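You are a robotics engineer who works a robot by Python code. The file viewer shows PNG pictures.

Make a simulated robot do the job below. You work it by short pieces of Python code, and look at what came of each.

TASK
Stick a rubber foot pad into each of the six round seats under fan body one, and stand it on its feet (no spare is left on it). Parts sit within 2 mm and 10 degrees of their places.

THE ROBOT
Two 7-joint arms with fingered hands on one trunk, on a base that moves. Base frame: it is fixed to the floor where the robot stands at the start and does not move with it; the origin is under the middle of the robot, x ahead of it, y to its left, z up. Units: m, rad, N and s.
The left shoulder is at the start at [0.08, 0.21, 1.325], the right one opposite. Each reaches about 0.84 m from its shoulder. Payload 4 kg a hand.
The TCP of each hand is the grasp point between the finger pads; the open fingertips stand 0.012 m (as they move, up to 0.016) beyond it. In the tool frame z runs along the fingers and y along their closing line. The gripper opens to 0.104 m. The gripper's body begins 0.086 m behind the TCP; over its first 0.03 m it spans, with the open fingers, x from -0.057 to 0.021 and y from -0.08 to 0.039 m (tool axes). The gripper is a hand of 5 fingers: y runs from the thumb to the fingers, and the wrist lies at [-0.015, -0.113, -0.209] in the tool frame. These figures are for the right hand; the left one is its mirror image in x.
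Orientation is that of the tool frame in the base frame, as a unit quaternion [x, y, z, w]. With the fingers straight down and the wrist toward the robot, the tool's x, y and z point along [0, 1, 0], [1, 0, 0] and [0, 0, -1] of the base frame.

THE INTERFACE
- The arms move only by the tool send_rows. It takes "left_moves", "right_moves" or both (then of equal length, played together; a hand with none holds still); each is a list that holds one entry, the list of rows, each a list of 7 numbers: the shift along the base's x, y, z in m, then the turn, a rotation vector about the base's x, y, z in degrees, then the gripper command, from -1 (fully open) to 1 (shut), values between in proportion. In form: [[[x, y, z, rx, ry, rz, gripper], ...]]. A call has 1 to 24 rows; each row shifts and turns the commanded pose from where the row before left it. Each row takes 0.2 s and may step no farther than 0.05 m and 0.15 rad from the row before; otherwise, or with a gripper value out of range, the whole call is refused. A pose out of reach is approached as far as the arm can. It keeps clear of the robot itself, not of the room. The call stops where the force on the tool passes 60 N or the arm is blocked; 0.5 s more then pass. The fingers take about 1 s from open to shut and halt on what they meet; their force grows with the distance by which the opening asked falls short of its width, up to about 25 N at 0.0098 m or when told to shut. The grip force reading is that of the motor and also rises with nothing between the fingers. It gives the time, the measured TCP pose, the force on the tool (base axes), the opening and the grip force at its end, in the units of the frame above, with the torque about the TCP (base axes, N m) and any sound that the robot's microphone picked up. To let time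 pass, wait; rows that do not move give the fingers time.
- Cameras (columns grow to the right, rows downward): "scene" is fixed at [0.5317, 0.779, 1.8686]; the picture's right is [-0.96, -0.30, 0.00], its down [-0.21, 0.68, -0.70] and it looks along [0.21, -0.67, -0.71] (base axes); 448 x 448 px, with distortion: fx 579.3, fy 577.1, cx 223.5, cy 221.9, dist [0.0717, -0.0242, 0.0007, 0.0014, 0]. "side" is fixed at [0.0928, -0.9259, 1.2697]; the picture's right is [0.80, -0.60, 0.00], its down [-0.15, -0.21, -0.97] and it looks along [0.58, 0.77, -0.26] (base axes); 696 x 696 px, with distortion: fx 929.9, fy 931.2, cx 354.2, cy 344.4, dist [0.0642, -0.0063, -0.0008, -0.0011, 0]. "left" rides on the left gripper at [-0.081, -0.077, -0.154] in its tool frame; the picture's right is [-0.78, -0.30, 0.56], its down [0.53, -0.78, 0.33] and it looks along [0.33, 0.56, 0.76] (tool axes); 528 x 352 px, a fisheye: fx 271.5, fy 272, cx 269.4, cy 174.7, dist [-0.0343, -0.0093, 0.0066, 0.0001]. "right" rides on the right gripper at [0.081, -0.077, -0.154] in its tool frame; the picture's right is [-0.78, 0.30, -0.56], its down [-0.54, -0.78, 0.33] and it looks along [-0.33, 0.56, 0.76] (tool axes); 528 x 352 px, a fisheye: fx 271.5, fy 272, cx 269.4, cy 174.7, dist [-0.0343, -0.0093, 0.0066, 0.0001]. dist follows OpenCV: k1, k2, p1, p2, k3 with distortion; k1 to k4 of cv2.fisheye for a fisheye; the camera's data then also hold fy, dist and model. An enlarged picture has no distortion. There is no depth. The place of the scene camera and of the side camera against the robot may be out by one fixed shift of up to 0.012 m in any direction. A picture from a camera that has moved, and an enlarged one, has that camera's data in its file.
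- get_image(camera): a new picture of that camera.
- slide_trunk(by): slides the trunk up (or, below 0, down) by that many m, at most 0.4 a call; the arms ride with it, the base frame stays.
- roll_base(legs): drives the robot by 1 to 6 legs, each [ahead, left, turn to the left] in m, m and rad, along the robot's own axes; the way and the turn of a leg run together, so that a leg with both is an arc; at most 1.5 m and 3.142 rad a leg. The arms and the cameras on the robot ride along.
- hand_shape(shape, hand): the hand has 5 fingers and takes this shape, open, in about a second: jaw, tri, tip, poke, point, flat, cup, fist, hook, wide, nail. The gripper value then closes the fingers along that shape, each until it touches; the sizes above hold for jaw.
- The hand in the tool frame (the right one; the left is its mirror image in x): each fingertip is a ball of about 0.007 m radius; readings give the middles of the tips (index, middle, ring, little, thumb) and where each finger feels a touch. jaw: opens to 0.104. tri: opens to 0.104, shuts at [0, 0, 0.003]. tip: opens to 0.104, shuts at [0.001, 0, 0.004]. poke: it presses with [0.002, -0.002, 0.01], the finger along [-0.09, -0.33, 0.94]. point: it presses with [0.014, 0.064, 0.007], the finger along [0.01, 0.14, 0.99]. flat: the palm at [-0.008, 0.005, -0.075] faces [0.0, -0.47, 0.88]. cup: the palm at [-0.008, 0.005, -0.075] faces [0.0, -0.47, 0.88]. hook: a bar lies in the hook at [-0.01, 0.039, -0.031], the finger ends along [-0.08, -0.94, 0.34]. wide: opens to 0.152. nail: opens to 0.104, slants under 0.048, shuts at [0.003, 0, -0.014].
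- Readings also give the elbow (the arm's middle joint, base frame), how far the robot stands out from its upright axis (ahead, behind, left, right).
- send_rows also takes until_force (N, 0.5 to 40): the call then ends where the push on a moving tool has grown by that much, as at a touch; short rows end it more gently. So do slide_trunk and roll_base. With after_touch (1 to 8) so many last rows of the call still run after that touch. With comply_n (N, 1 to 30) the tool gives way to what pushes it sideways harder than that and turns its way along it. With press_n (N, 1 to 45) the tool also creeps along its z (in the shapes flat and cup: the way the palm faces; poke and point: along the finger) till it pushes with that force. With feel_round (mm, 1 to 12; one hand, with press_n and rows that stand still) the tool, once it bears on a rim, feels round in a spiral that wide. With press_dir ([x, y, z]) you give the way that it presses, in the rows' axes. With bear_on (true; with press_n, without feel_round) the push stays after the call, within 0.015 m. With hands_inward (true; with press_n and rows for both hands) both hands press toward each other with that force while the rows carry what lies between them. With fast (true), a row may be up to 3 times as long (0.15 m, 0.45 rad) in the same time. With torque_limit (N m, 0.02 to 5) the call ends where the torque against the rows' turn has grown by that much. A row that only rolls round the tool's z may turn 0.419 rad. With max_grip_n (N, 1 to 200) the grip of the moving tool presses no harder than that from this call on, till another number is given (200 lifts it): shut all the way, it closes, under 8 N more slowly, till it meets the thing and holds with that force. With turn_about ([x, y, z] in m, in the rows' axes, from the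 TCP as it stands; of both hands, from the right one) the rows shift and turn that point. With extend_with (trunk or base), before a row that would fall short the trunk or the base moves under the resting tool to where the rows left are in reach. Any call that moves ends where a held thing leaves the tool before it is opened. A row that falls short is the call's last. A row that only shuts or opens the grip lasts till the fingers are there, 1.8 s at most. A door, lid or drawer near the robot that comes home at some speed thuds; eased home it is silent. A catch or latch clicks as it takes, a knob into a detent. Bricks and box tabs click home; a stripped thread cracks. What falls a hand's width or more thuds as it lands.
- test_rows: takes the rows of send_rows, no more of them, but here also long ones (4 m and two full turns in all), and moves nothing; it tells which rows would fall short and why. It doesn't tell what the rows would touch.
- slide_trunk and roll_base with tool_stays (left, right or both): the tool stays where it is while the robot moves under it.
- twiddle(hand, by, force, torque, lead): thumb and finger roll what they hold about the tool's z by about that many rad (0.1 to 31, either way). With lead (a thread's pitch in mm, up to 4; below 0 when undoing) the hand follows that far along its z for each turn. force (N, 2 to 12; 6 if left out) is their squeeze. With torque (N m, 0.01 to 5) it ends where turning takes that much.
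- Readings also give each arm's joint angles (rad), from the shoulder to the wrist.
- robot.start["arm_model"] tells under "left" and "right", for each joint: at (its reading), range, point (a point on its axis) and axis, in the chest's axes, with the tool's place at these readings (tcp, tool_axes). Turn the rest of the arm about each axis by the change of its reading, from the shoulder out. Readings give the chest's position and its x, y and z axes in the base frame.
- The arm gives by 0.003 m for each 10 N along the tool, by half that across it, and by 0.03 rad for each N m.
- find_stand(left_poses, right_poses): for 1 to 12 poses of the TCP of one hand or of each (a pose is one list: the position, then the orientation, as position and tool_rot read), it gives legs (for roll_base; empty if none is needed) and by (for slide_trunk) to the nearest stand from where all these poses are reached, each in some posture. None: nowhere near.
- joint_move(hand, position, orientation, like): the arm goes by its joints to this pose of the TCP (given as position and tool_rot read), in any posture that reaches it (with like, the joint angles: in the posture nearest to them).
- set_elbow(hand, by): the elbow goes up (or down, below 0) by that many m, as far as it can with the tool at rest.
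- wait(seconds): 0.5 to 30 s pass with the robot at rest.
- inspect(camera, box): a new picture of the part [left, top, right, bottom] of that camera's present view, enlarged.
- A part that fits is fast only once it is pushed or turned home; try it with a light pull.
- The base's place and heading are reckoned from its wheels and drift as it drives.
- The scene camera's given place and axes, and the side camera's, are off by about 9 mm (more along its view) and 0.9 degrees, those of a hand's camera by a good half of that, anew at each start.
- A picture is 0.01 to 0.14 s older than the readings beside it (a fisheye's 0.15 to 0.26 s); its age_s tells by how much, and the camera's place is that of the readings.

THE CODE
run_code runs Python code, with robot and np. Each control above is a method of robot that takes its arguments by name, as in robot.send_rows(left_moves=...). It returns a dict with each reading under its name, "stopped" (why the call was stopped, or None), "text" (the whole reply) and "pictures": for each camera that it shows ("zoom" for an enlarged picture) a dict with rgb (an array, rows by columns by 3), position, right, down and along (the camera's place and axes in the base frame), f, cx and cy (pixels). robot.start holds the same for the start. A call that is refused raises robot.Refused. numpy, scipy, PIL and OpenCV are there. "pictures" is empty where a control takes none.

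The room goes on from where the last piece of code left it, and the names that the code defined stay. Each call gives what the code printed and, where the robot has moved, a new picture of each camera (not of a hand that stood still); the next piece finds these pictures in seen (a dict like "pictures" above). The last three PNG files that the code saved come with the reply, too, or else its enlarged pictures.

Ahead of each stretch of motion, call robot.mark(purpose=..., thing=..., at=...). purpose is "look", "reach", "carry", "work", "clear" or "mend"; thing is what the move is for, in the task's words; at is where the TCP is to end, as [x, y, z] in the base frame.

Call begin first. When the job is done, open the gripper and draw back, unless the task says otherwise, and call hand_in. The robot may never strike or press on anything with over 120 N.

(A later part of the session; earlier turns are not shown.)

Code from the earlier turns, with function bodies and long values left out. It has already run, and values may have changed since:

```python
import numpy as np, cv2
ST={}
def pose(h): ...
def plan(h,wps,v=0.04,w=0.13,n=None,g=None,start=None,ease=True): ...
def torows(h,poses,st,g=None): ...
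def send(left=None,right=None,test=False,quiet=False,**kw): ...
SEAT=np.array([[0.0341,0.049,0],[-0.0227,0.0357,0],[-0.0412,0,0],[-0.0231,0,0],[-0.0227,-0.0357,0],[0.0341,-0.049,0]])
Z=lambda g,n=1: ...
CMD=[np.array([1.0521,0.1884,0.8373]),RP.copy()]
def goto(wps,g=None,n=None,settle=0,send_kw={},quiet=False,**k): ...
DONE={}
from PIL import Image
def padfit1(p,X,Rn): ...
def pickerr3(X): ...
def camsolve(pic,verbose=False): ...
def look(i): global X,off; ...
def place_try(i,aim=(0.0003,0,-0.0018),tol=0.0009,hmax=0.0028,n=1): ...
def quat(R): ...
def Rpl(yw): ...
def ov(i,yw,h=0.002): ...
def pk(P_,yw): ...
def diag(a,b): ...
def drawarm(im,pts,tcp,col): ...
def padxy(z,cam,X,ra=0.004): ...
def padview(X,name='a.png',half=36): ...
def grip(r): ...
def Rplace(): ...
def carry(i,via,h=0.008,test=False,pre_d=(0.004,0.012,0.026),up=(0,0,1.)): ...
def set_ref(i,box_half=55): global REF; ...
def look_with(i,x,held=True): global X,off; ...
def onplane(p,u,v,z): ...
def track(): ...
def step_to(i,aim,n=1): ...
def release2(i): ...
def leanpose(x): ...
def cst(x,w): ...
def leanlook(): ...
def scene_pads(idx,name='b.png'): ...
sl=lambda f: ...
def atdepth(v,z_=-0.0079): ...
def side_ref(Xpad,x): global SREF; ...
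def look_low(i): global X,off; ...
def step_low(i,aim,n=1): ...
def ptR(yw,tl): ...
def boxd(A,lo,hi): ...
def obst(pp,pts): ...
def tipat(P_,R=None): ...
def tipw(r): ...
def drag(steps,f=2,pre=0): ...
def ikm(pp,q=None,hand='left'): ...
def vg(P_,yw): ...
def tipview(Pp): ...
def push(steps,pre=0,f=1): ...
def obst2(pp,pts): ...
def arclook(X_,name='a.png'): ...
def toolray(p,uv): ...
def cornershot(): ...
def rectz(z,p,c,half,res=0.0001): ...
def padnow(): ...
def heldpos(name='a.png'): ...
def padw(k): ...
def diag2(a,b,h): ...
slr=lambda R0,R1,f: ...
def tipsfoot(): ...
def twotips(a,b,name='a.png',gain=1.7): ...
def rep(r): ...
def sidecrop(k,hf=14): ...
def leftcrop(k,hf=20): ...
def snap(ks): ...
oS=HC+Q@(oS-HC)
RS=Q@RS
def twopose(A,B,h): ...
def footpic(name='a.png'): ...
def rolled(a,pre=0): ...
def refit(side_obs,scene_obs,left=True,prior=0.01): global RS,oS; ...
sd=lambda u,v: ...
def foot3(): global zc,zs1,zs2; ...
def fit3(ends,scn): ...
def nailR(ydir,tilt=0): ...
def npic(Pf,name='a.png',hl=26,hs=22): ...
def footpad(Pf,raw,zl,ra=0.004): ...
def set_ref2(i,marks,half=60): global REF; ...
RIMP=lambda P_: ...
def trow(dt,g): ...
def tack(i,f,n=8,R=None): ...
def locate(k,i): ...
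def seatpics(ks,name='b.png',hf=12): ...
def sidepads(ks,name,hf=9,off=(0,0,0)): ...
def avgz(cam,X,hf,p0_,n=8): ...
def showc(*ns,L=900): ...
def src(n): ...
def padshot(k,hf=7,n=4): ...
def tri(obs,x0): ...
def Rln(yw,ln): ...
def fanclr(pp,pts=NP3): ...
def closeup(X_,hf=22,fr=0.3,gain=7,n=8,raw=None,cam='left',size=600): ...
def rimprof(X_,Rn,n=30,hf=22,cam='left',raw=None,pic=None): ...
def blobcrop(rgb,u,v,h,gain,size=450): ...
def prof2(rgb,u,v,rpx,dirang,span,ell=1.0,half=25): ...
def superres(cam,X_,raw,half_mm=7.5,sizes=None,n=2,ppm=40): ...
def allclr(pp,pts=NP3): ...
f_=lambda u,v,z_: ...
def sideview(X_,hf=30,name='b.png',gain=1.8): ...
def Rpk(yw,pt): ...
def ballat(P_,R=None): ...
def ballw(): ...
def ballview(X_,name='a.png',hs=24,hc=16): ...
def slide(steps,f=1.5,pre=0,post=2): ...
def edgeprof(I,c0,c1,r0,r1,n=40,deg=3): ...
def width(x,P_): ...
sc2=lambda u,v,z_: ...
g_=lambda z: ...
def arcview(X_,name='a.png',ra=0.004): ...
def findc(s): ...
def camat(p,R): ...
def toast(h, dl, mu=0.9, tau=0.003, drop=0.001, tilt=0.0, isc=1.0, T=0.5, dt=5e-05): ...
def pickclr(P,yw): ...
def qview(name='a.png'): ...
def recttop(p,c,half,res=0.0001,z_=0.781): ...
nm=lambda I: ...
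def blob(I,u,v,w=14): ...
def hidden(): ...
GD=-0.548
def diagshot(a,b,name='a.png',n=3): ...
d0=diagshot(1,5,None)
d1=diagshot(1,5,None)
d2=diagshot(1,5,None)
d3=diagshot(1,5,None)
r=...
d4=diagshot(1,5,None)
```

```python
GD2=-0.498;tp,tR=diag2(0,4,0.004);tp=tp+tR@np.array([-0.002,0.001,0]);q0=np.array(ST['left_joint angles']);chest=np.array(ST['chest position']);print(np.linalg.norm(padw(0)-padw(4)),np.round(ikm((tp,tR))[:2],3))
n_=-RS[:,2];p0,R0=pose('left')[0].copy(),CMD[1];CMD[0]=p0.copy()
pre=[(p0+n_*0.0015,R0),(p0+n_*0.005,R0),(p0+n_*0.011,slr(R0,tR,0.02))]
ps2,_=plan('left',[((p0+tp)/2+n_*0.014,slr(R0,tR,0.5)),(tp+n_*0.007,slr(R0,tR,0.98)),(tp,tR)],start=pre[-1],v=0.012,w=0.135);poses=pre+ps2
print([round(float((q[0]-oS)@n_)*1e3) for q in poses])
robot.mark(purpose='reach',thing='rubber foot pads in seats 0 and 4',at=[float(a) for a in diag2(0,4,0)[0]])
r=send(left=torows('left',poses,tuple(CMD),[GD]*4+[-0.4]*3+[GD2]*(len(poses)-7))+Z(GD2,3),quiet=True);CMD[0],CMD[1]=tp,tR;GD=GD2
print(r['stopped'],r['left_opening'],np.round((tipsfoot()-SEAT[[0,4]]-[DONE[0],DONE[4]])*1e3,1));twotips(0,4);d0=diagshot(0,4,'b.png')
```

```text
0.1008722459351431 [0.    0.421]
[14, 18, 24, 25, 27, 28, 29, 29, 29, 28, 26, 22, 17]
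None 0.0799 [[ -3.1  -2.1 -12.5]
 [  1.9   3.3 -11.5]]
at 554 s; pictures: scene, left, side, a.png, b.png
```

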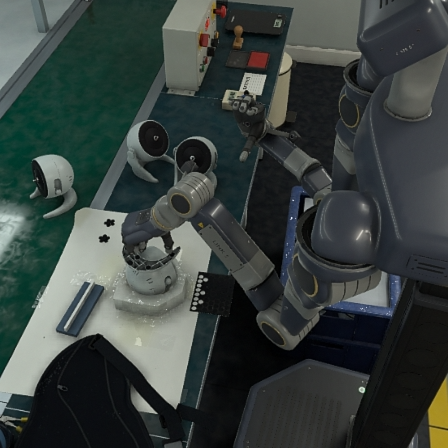

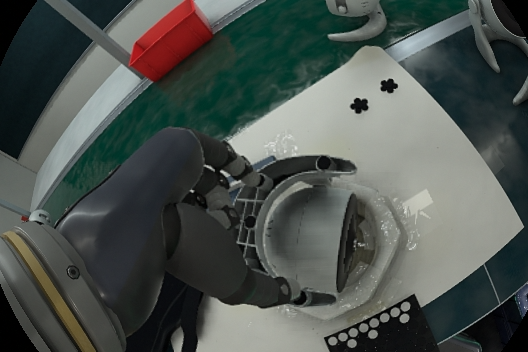

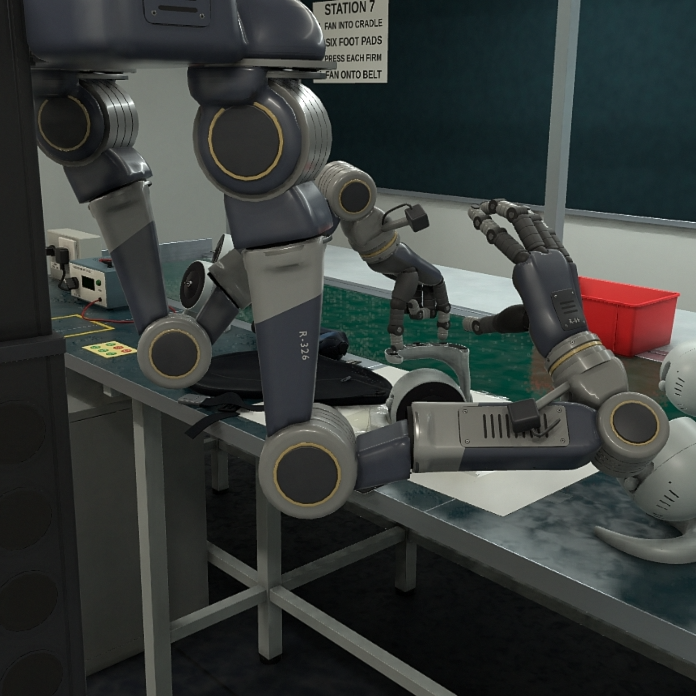

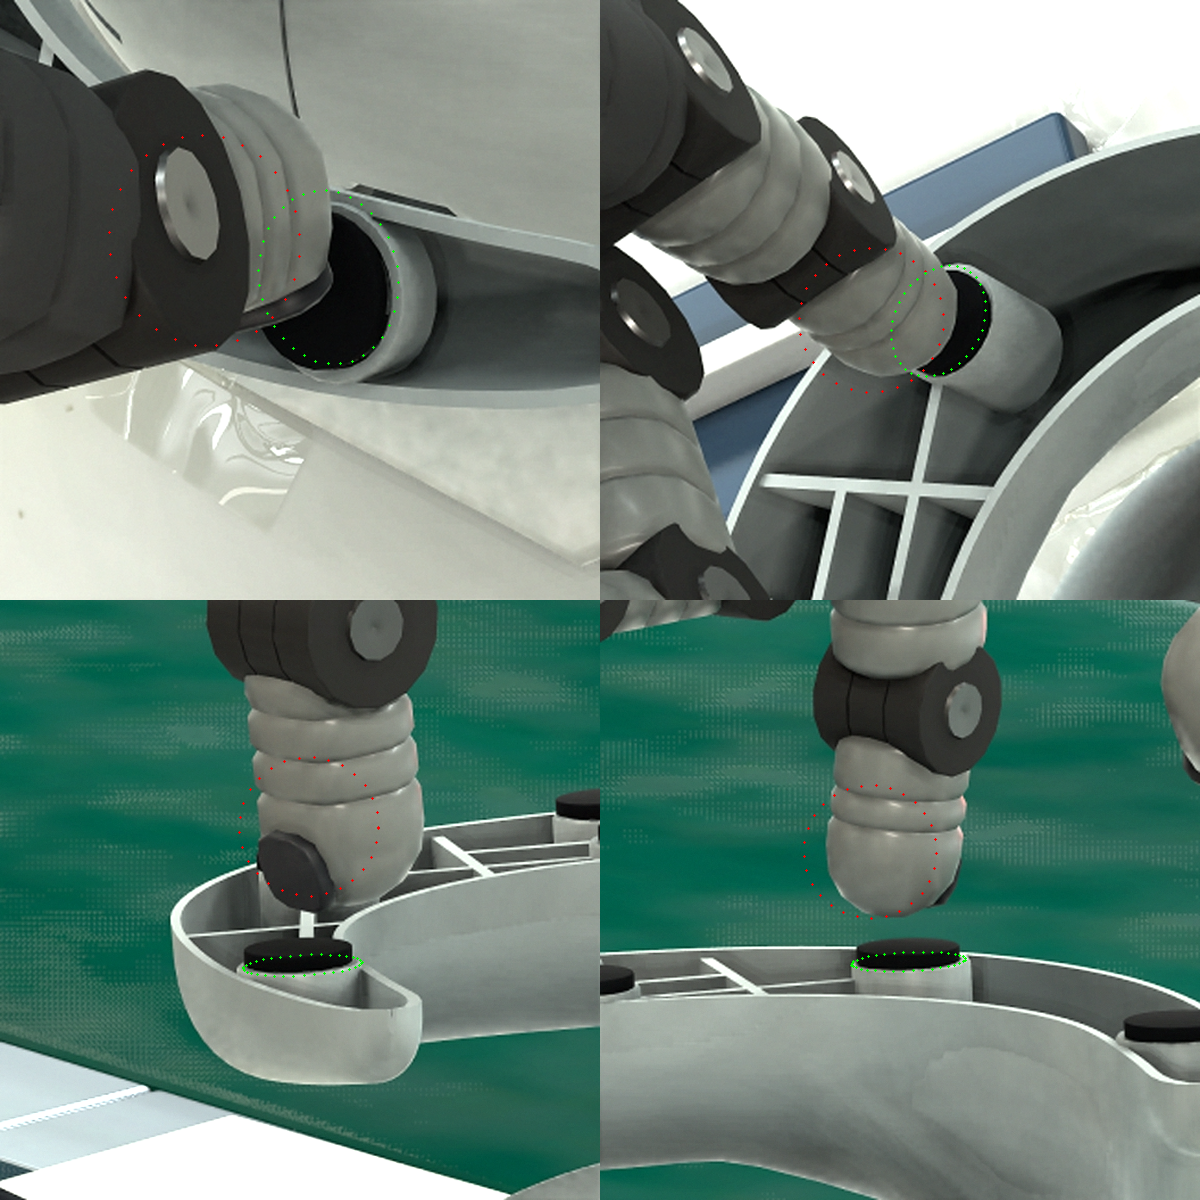

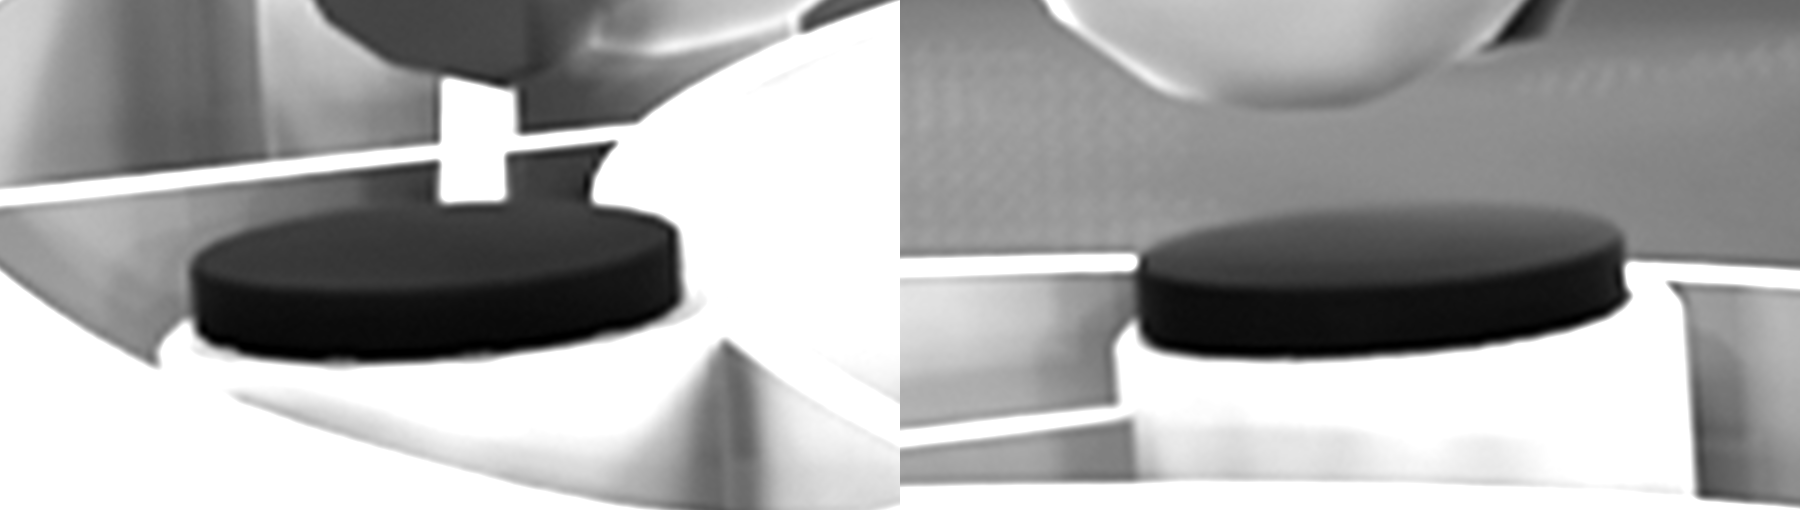

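```python
robot.mark(purpose='work',thing='rubber foot pads in seats 0 and 4',at=[float(a) for a in diag2(0,4,0)[0]])
sh=CMD[1]@np.array([0.0012,-0.0008,0]);p0=CMD[0].copy()
poses=[(p0+sh-n_*0.0006,CMD[1]),(p0+sh-n_*0.002,CMD[1])]
r=send(left=torows('left',poses,tuple(CMD),GD)+Z(GD,1),quiet=True);CMD[0]=poses[-1][0]
r=send(left=Z(GD,5),press_n=4,bear_on=True,quiet=True);rep(r);twotips(0,4);d0=diagshot(0,4,'b.png')
```

```text
None F foot [ 0.4 -0.  -3.2] torque tool [ 0.06 -0.01 -0.01] open 0.0757 tcp foot [  7.    7.7 -12.3]
  touch foot [-18.3 -36.1  -1.5]
  touch foot [36.6 50.4 -1.8]
at 556 s; pictures: scene, left, side, a.png, b.png
```

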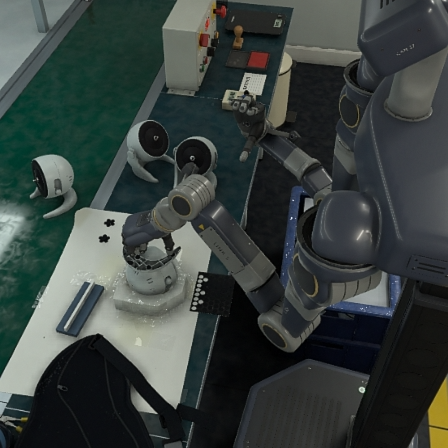

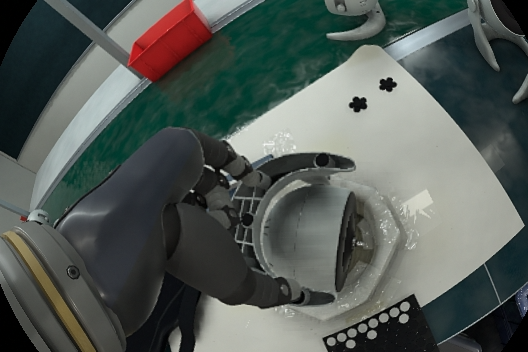

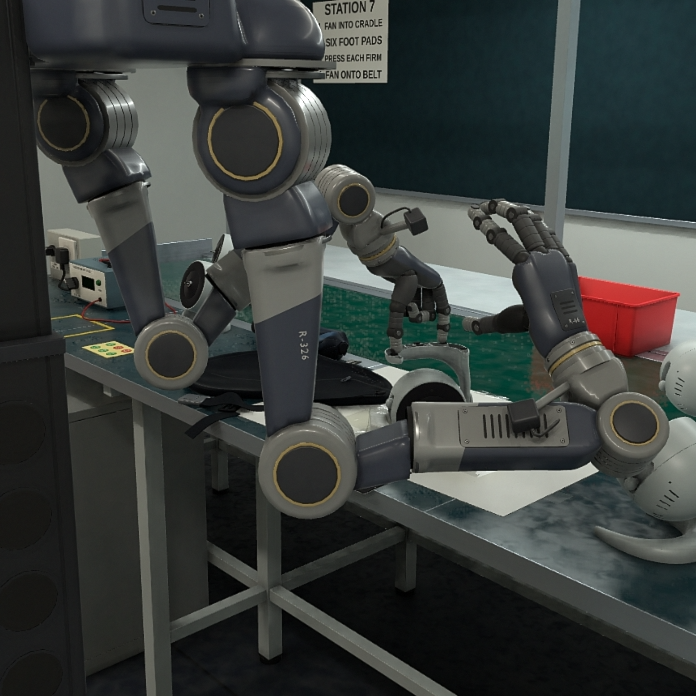

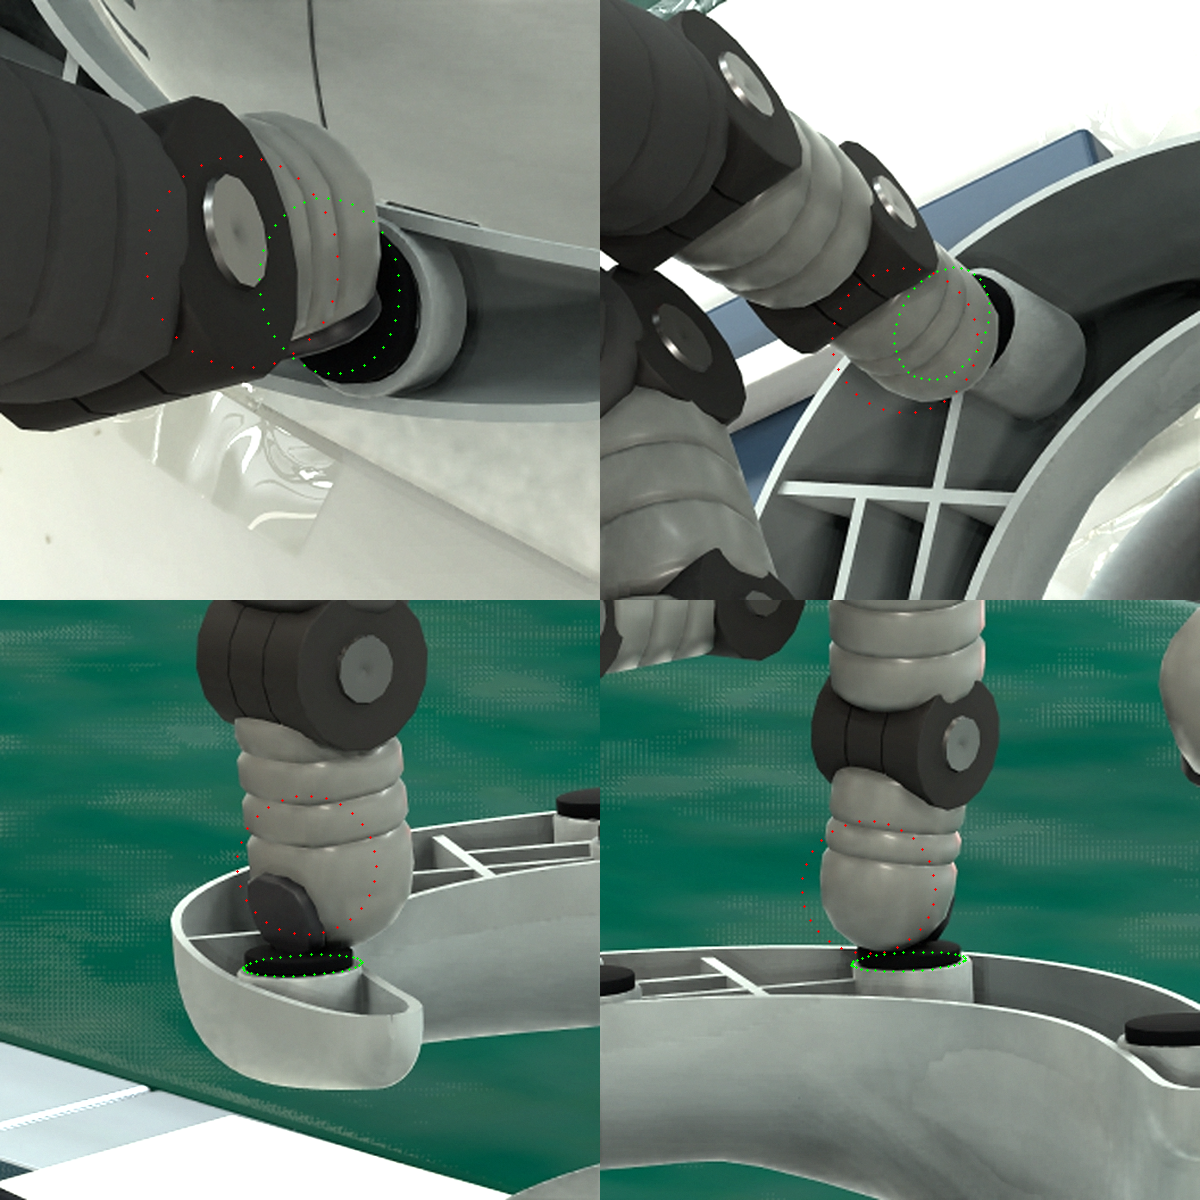

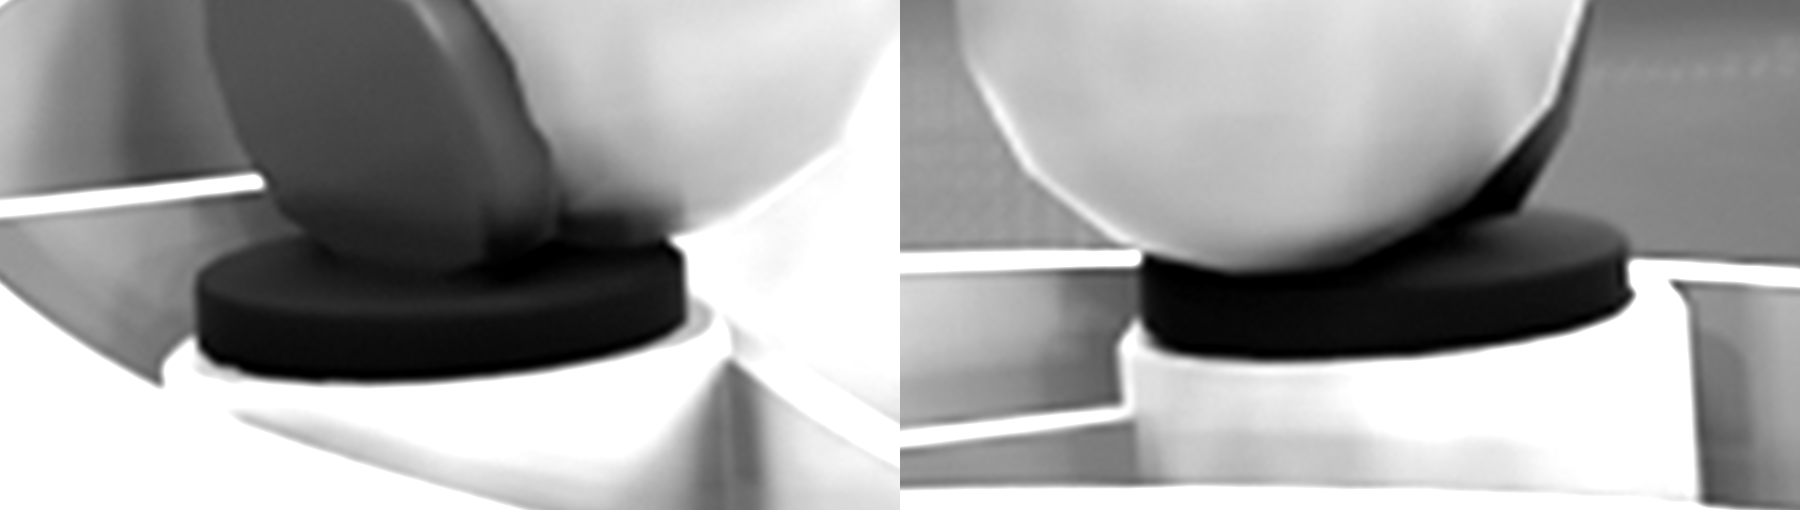

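```python
r=send(left=Z(GD,5),press_n=16,bear_on=True,quiet=True);rep(r)
d1=diagshot(0,4,None)
if not r['stopped'] and abs(RS.T@np.array(r['left_mean force']))[:2].max()<3.5:
    r=send(left=Z(GD,9),press_n=33,bear_on=True,quiet=True);rep(r);print(r['left_wrist_force'])
d2=diagshot(0,4,None);Image.fromarray(np.vstack([d1,d2])).save('a.png')
```

```text
None F foot [  2.    1.7 -14.3] torque tool [ 0.07 -0.01 -0.02] open 0.0773 tcp foot [  8.5   6.3 -11.2]
  touch foot [-16.9 -36.5  -1.1]
  touch foot [37.3 51.  -0.6]
None F foot [  4.5   3.4 -30.6] torque tool [ 0.1  -0.    0.08] open 0.0784 tcp foot [ 10.5   5.7 -10.8]
  touch foot [-16.5 -37.5  -2.1]
  touch foot [39.1 50.4  1.5]
[-5.4, 0.8, 33.7]
at 560 s; pictures: scene, right, left, side, a.png
```

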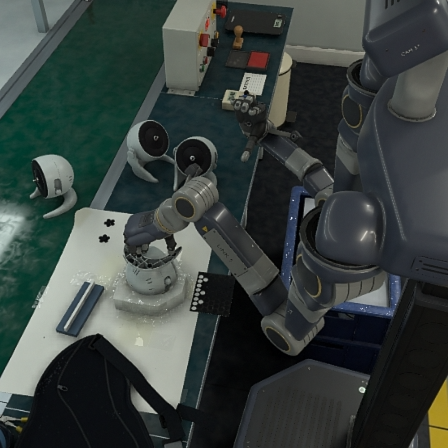

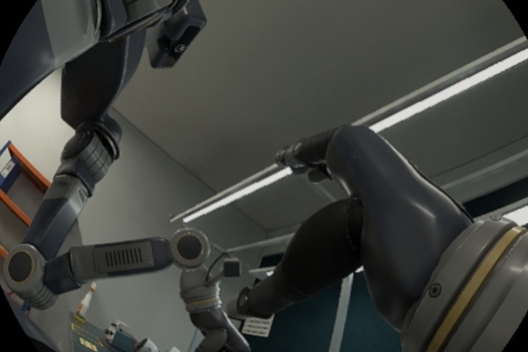

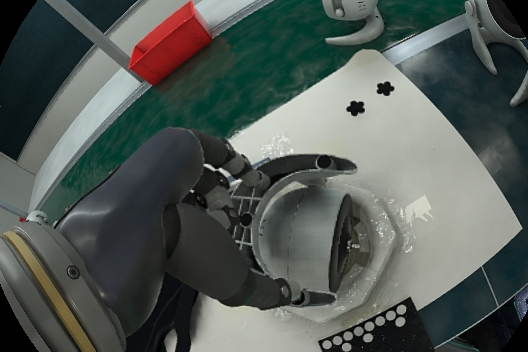

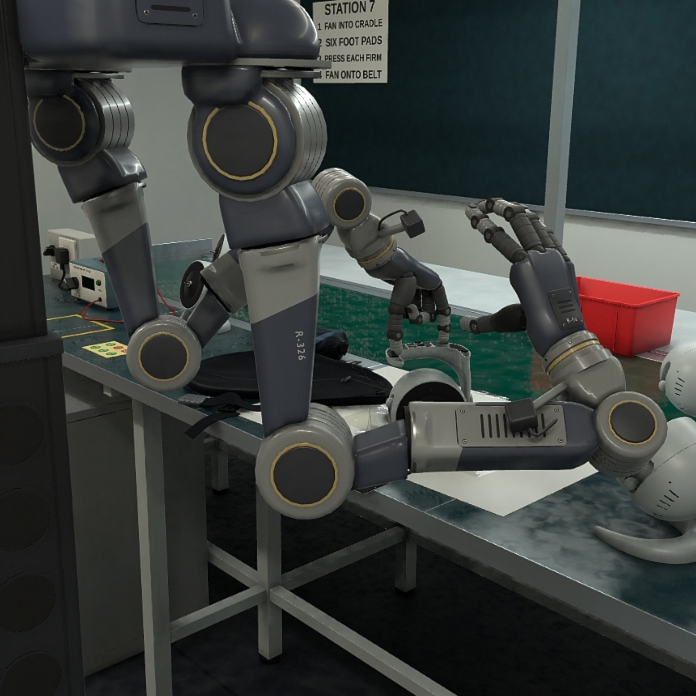

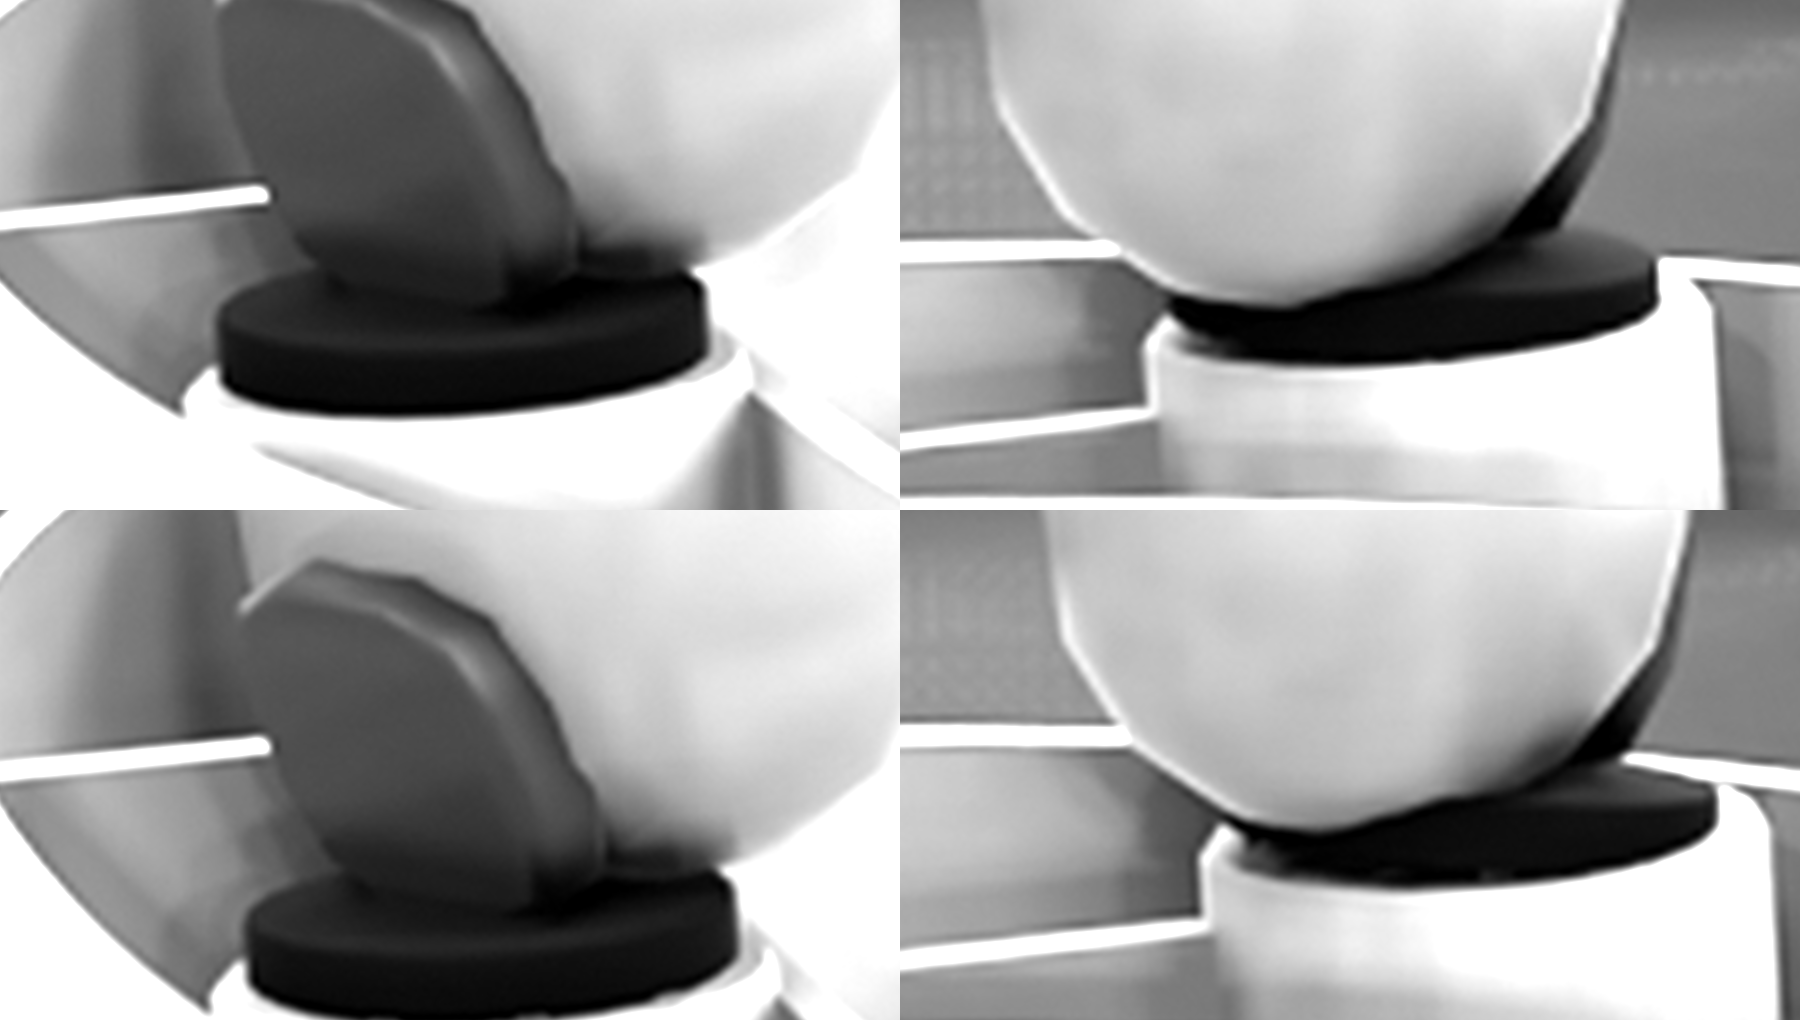

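```python
for f,n in((21,3),(12,3),(6,3),(2,4)):
    r=send(left=Z(GD,n),press_n=f,quiet=True);print(f,r['stopped'],r['left_wrist_force'])
rep(r);d4=diagshot(0,4,None);Image.fromarray(np.vstack([d0,d4])).save('a.png');twotips(0,4,'b.png')
```

```text
21 None [-5.8, 0.3, 21.6]
12 None [-3.4, 0.2, 12.3]
6 None [-2.0, -0.7, 5.7]
2 None [-0.2, -0.4, 2.2]
None F foot [ 1.1 -0.4 -3.2] torque tool [-0.08  0.02  0.05] open 0.0796 tcp foot [  6.4   6.4 -12.2]
  touch foot [-19.3 -36.6  -1.4]
at 564 s; pictures: scene, right, left, side, a.png, b.png
```

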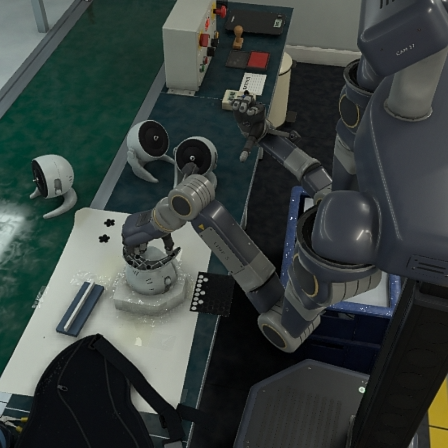

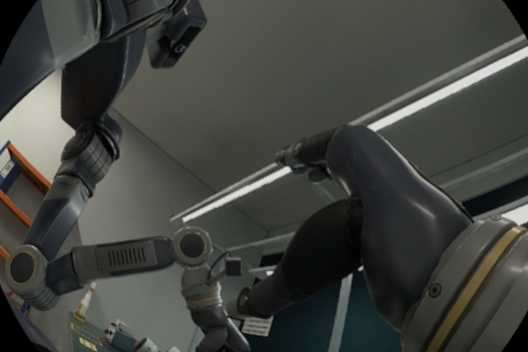

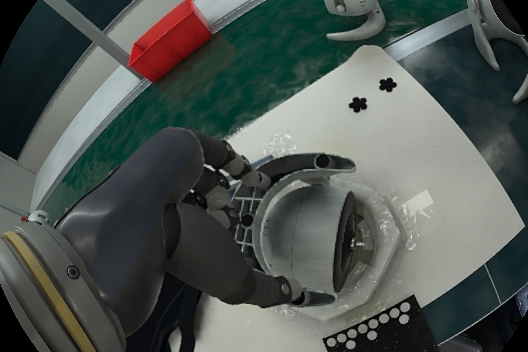

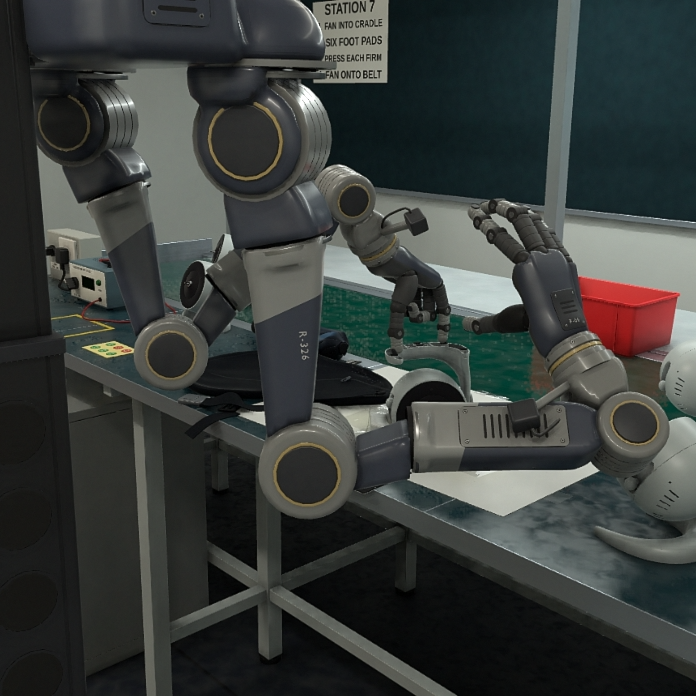

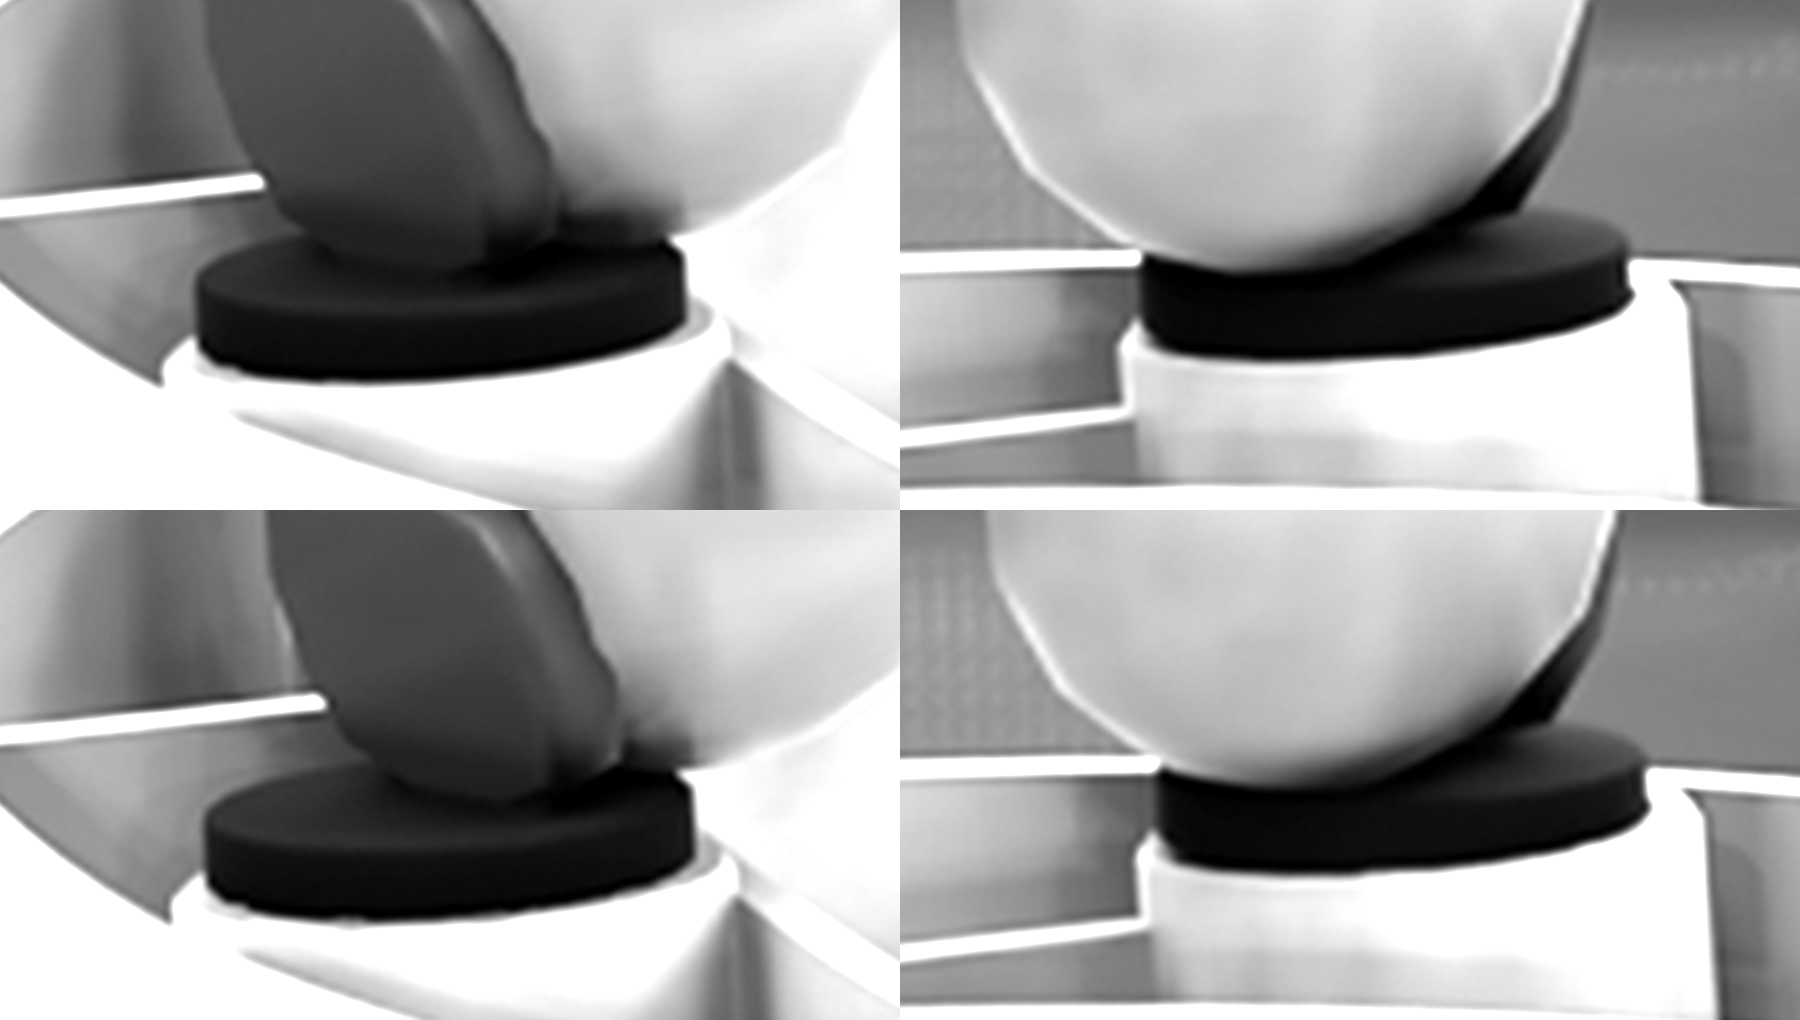

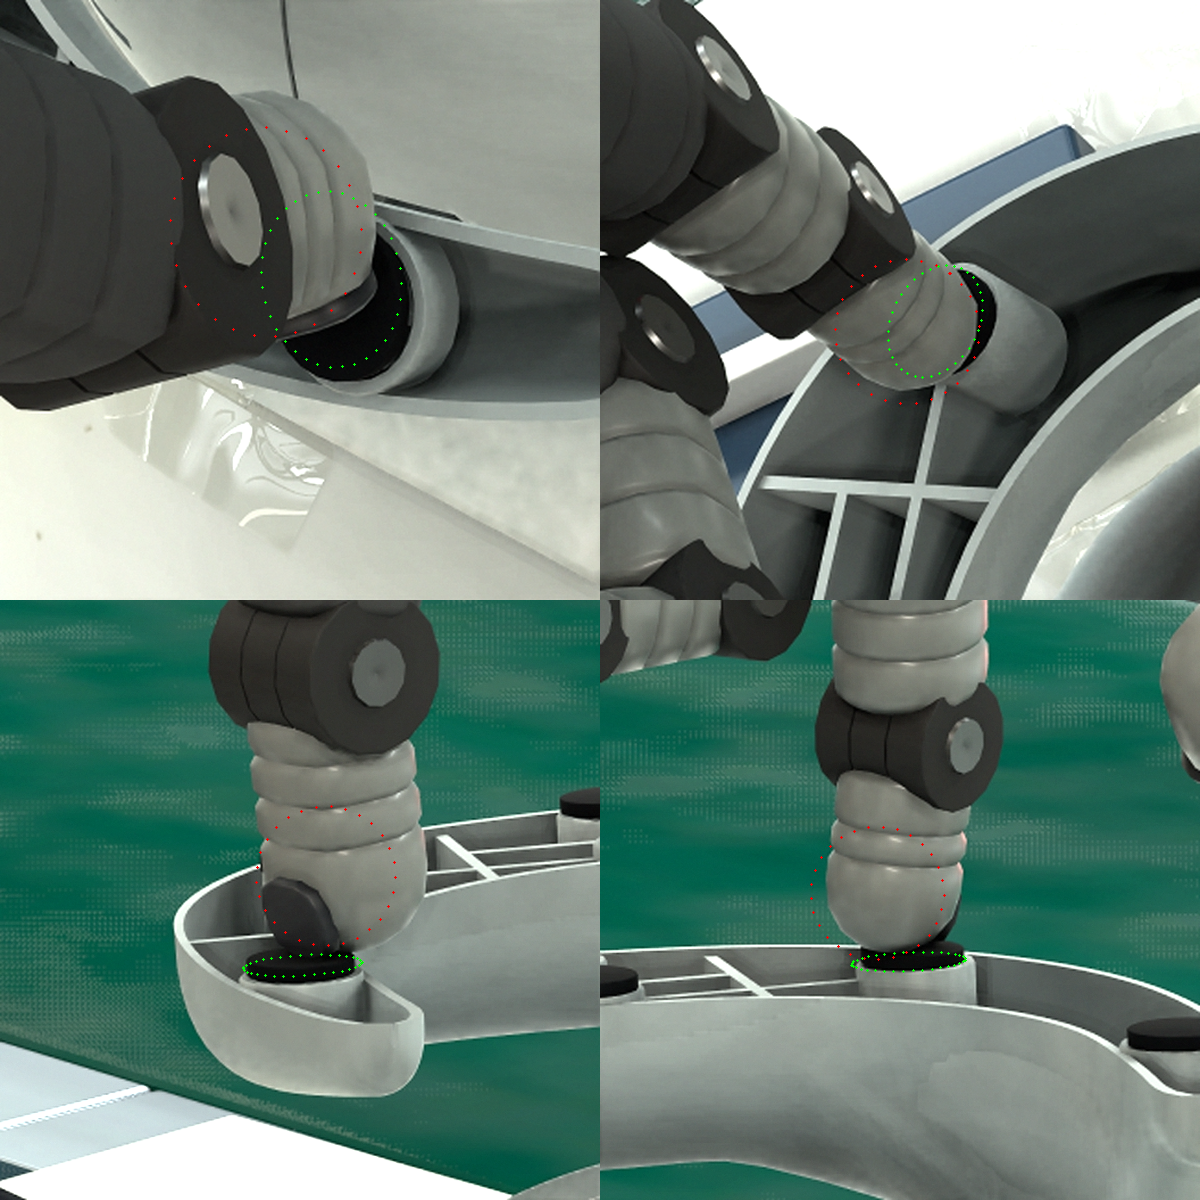

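```python
CMD[0]=pose('left')[0]
tgt=CMD[0]-RS[:,2]*0.004
robot.mark(purpose='clear',thing='rubber foot pads in seats 0 and 4',at=[float(a) for a in tgt])
r=goto([(tgt,CMD[1])],n=4,settle=1,quiet=True);rep(r)
print(tipsfoot()*1e3)
twotips(0,4,'c.png');foot3()
```

```text
None F foot [-0.2 -1.5 -0.6] torque tool [-0.02 -0.03 -0.01] open 0.0786 tcp foot [  6.9   5.9 -16.1]
[[ 32.4956  44.4087 -13.1006]
 [-18.205  -32.131  -12.059 ]]
at 566 s; pictures: scene, left, side, c.png, a.png, b.png
```

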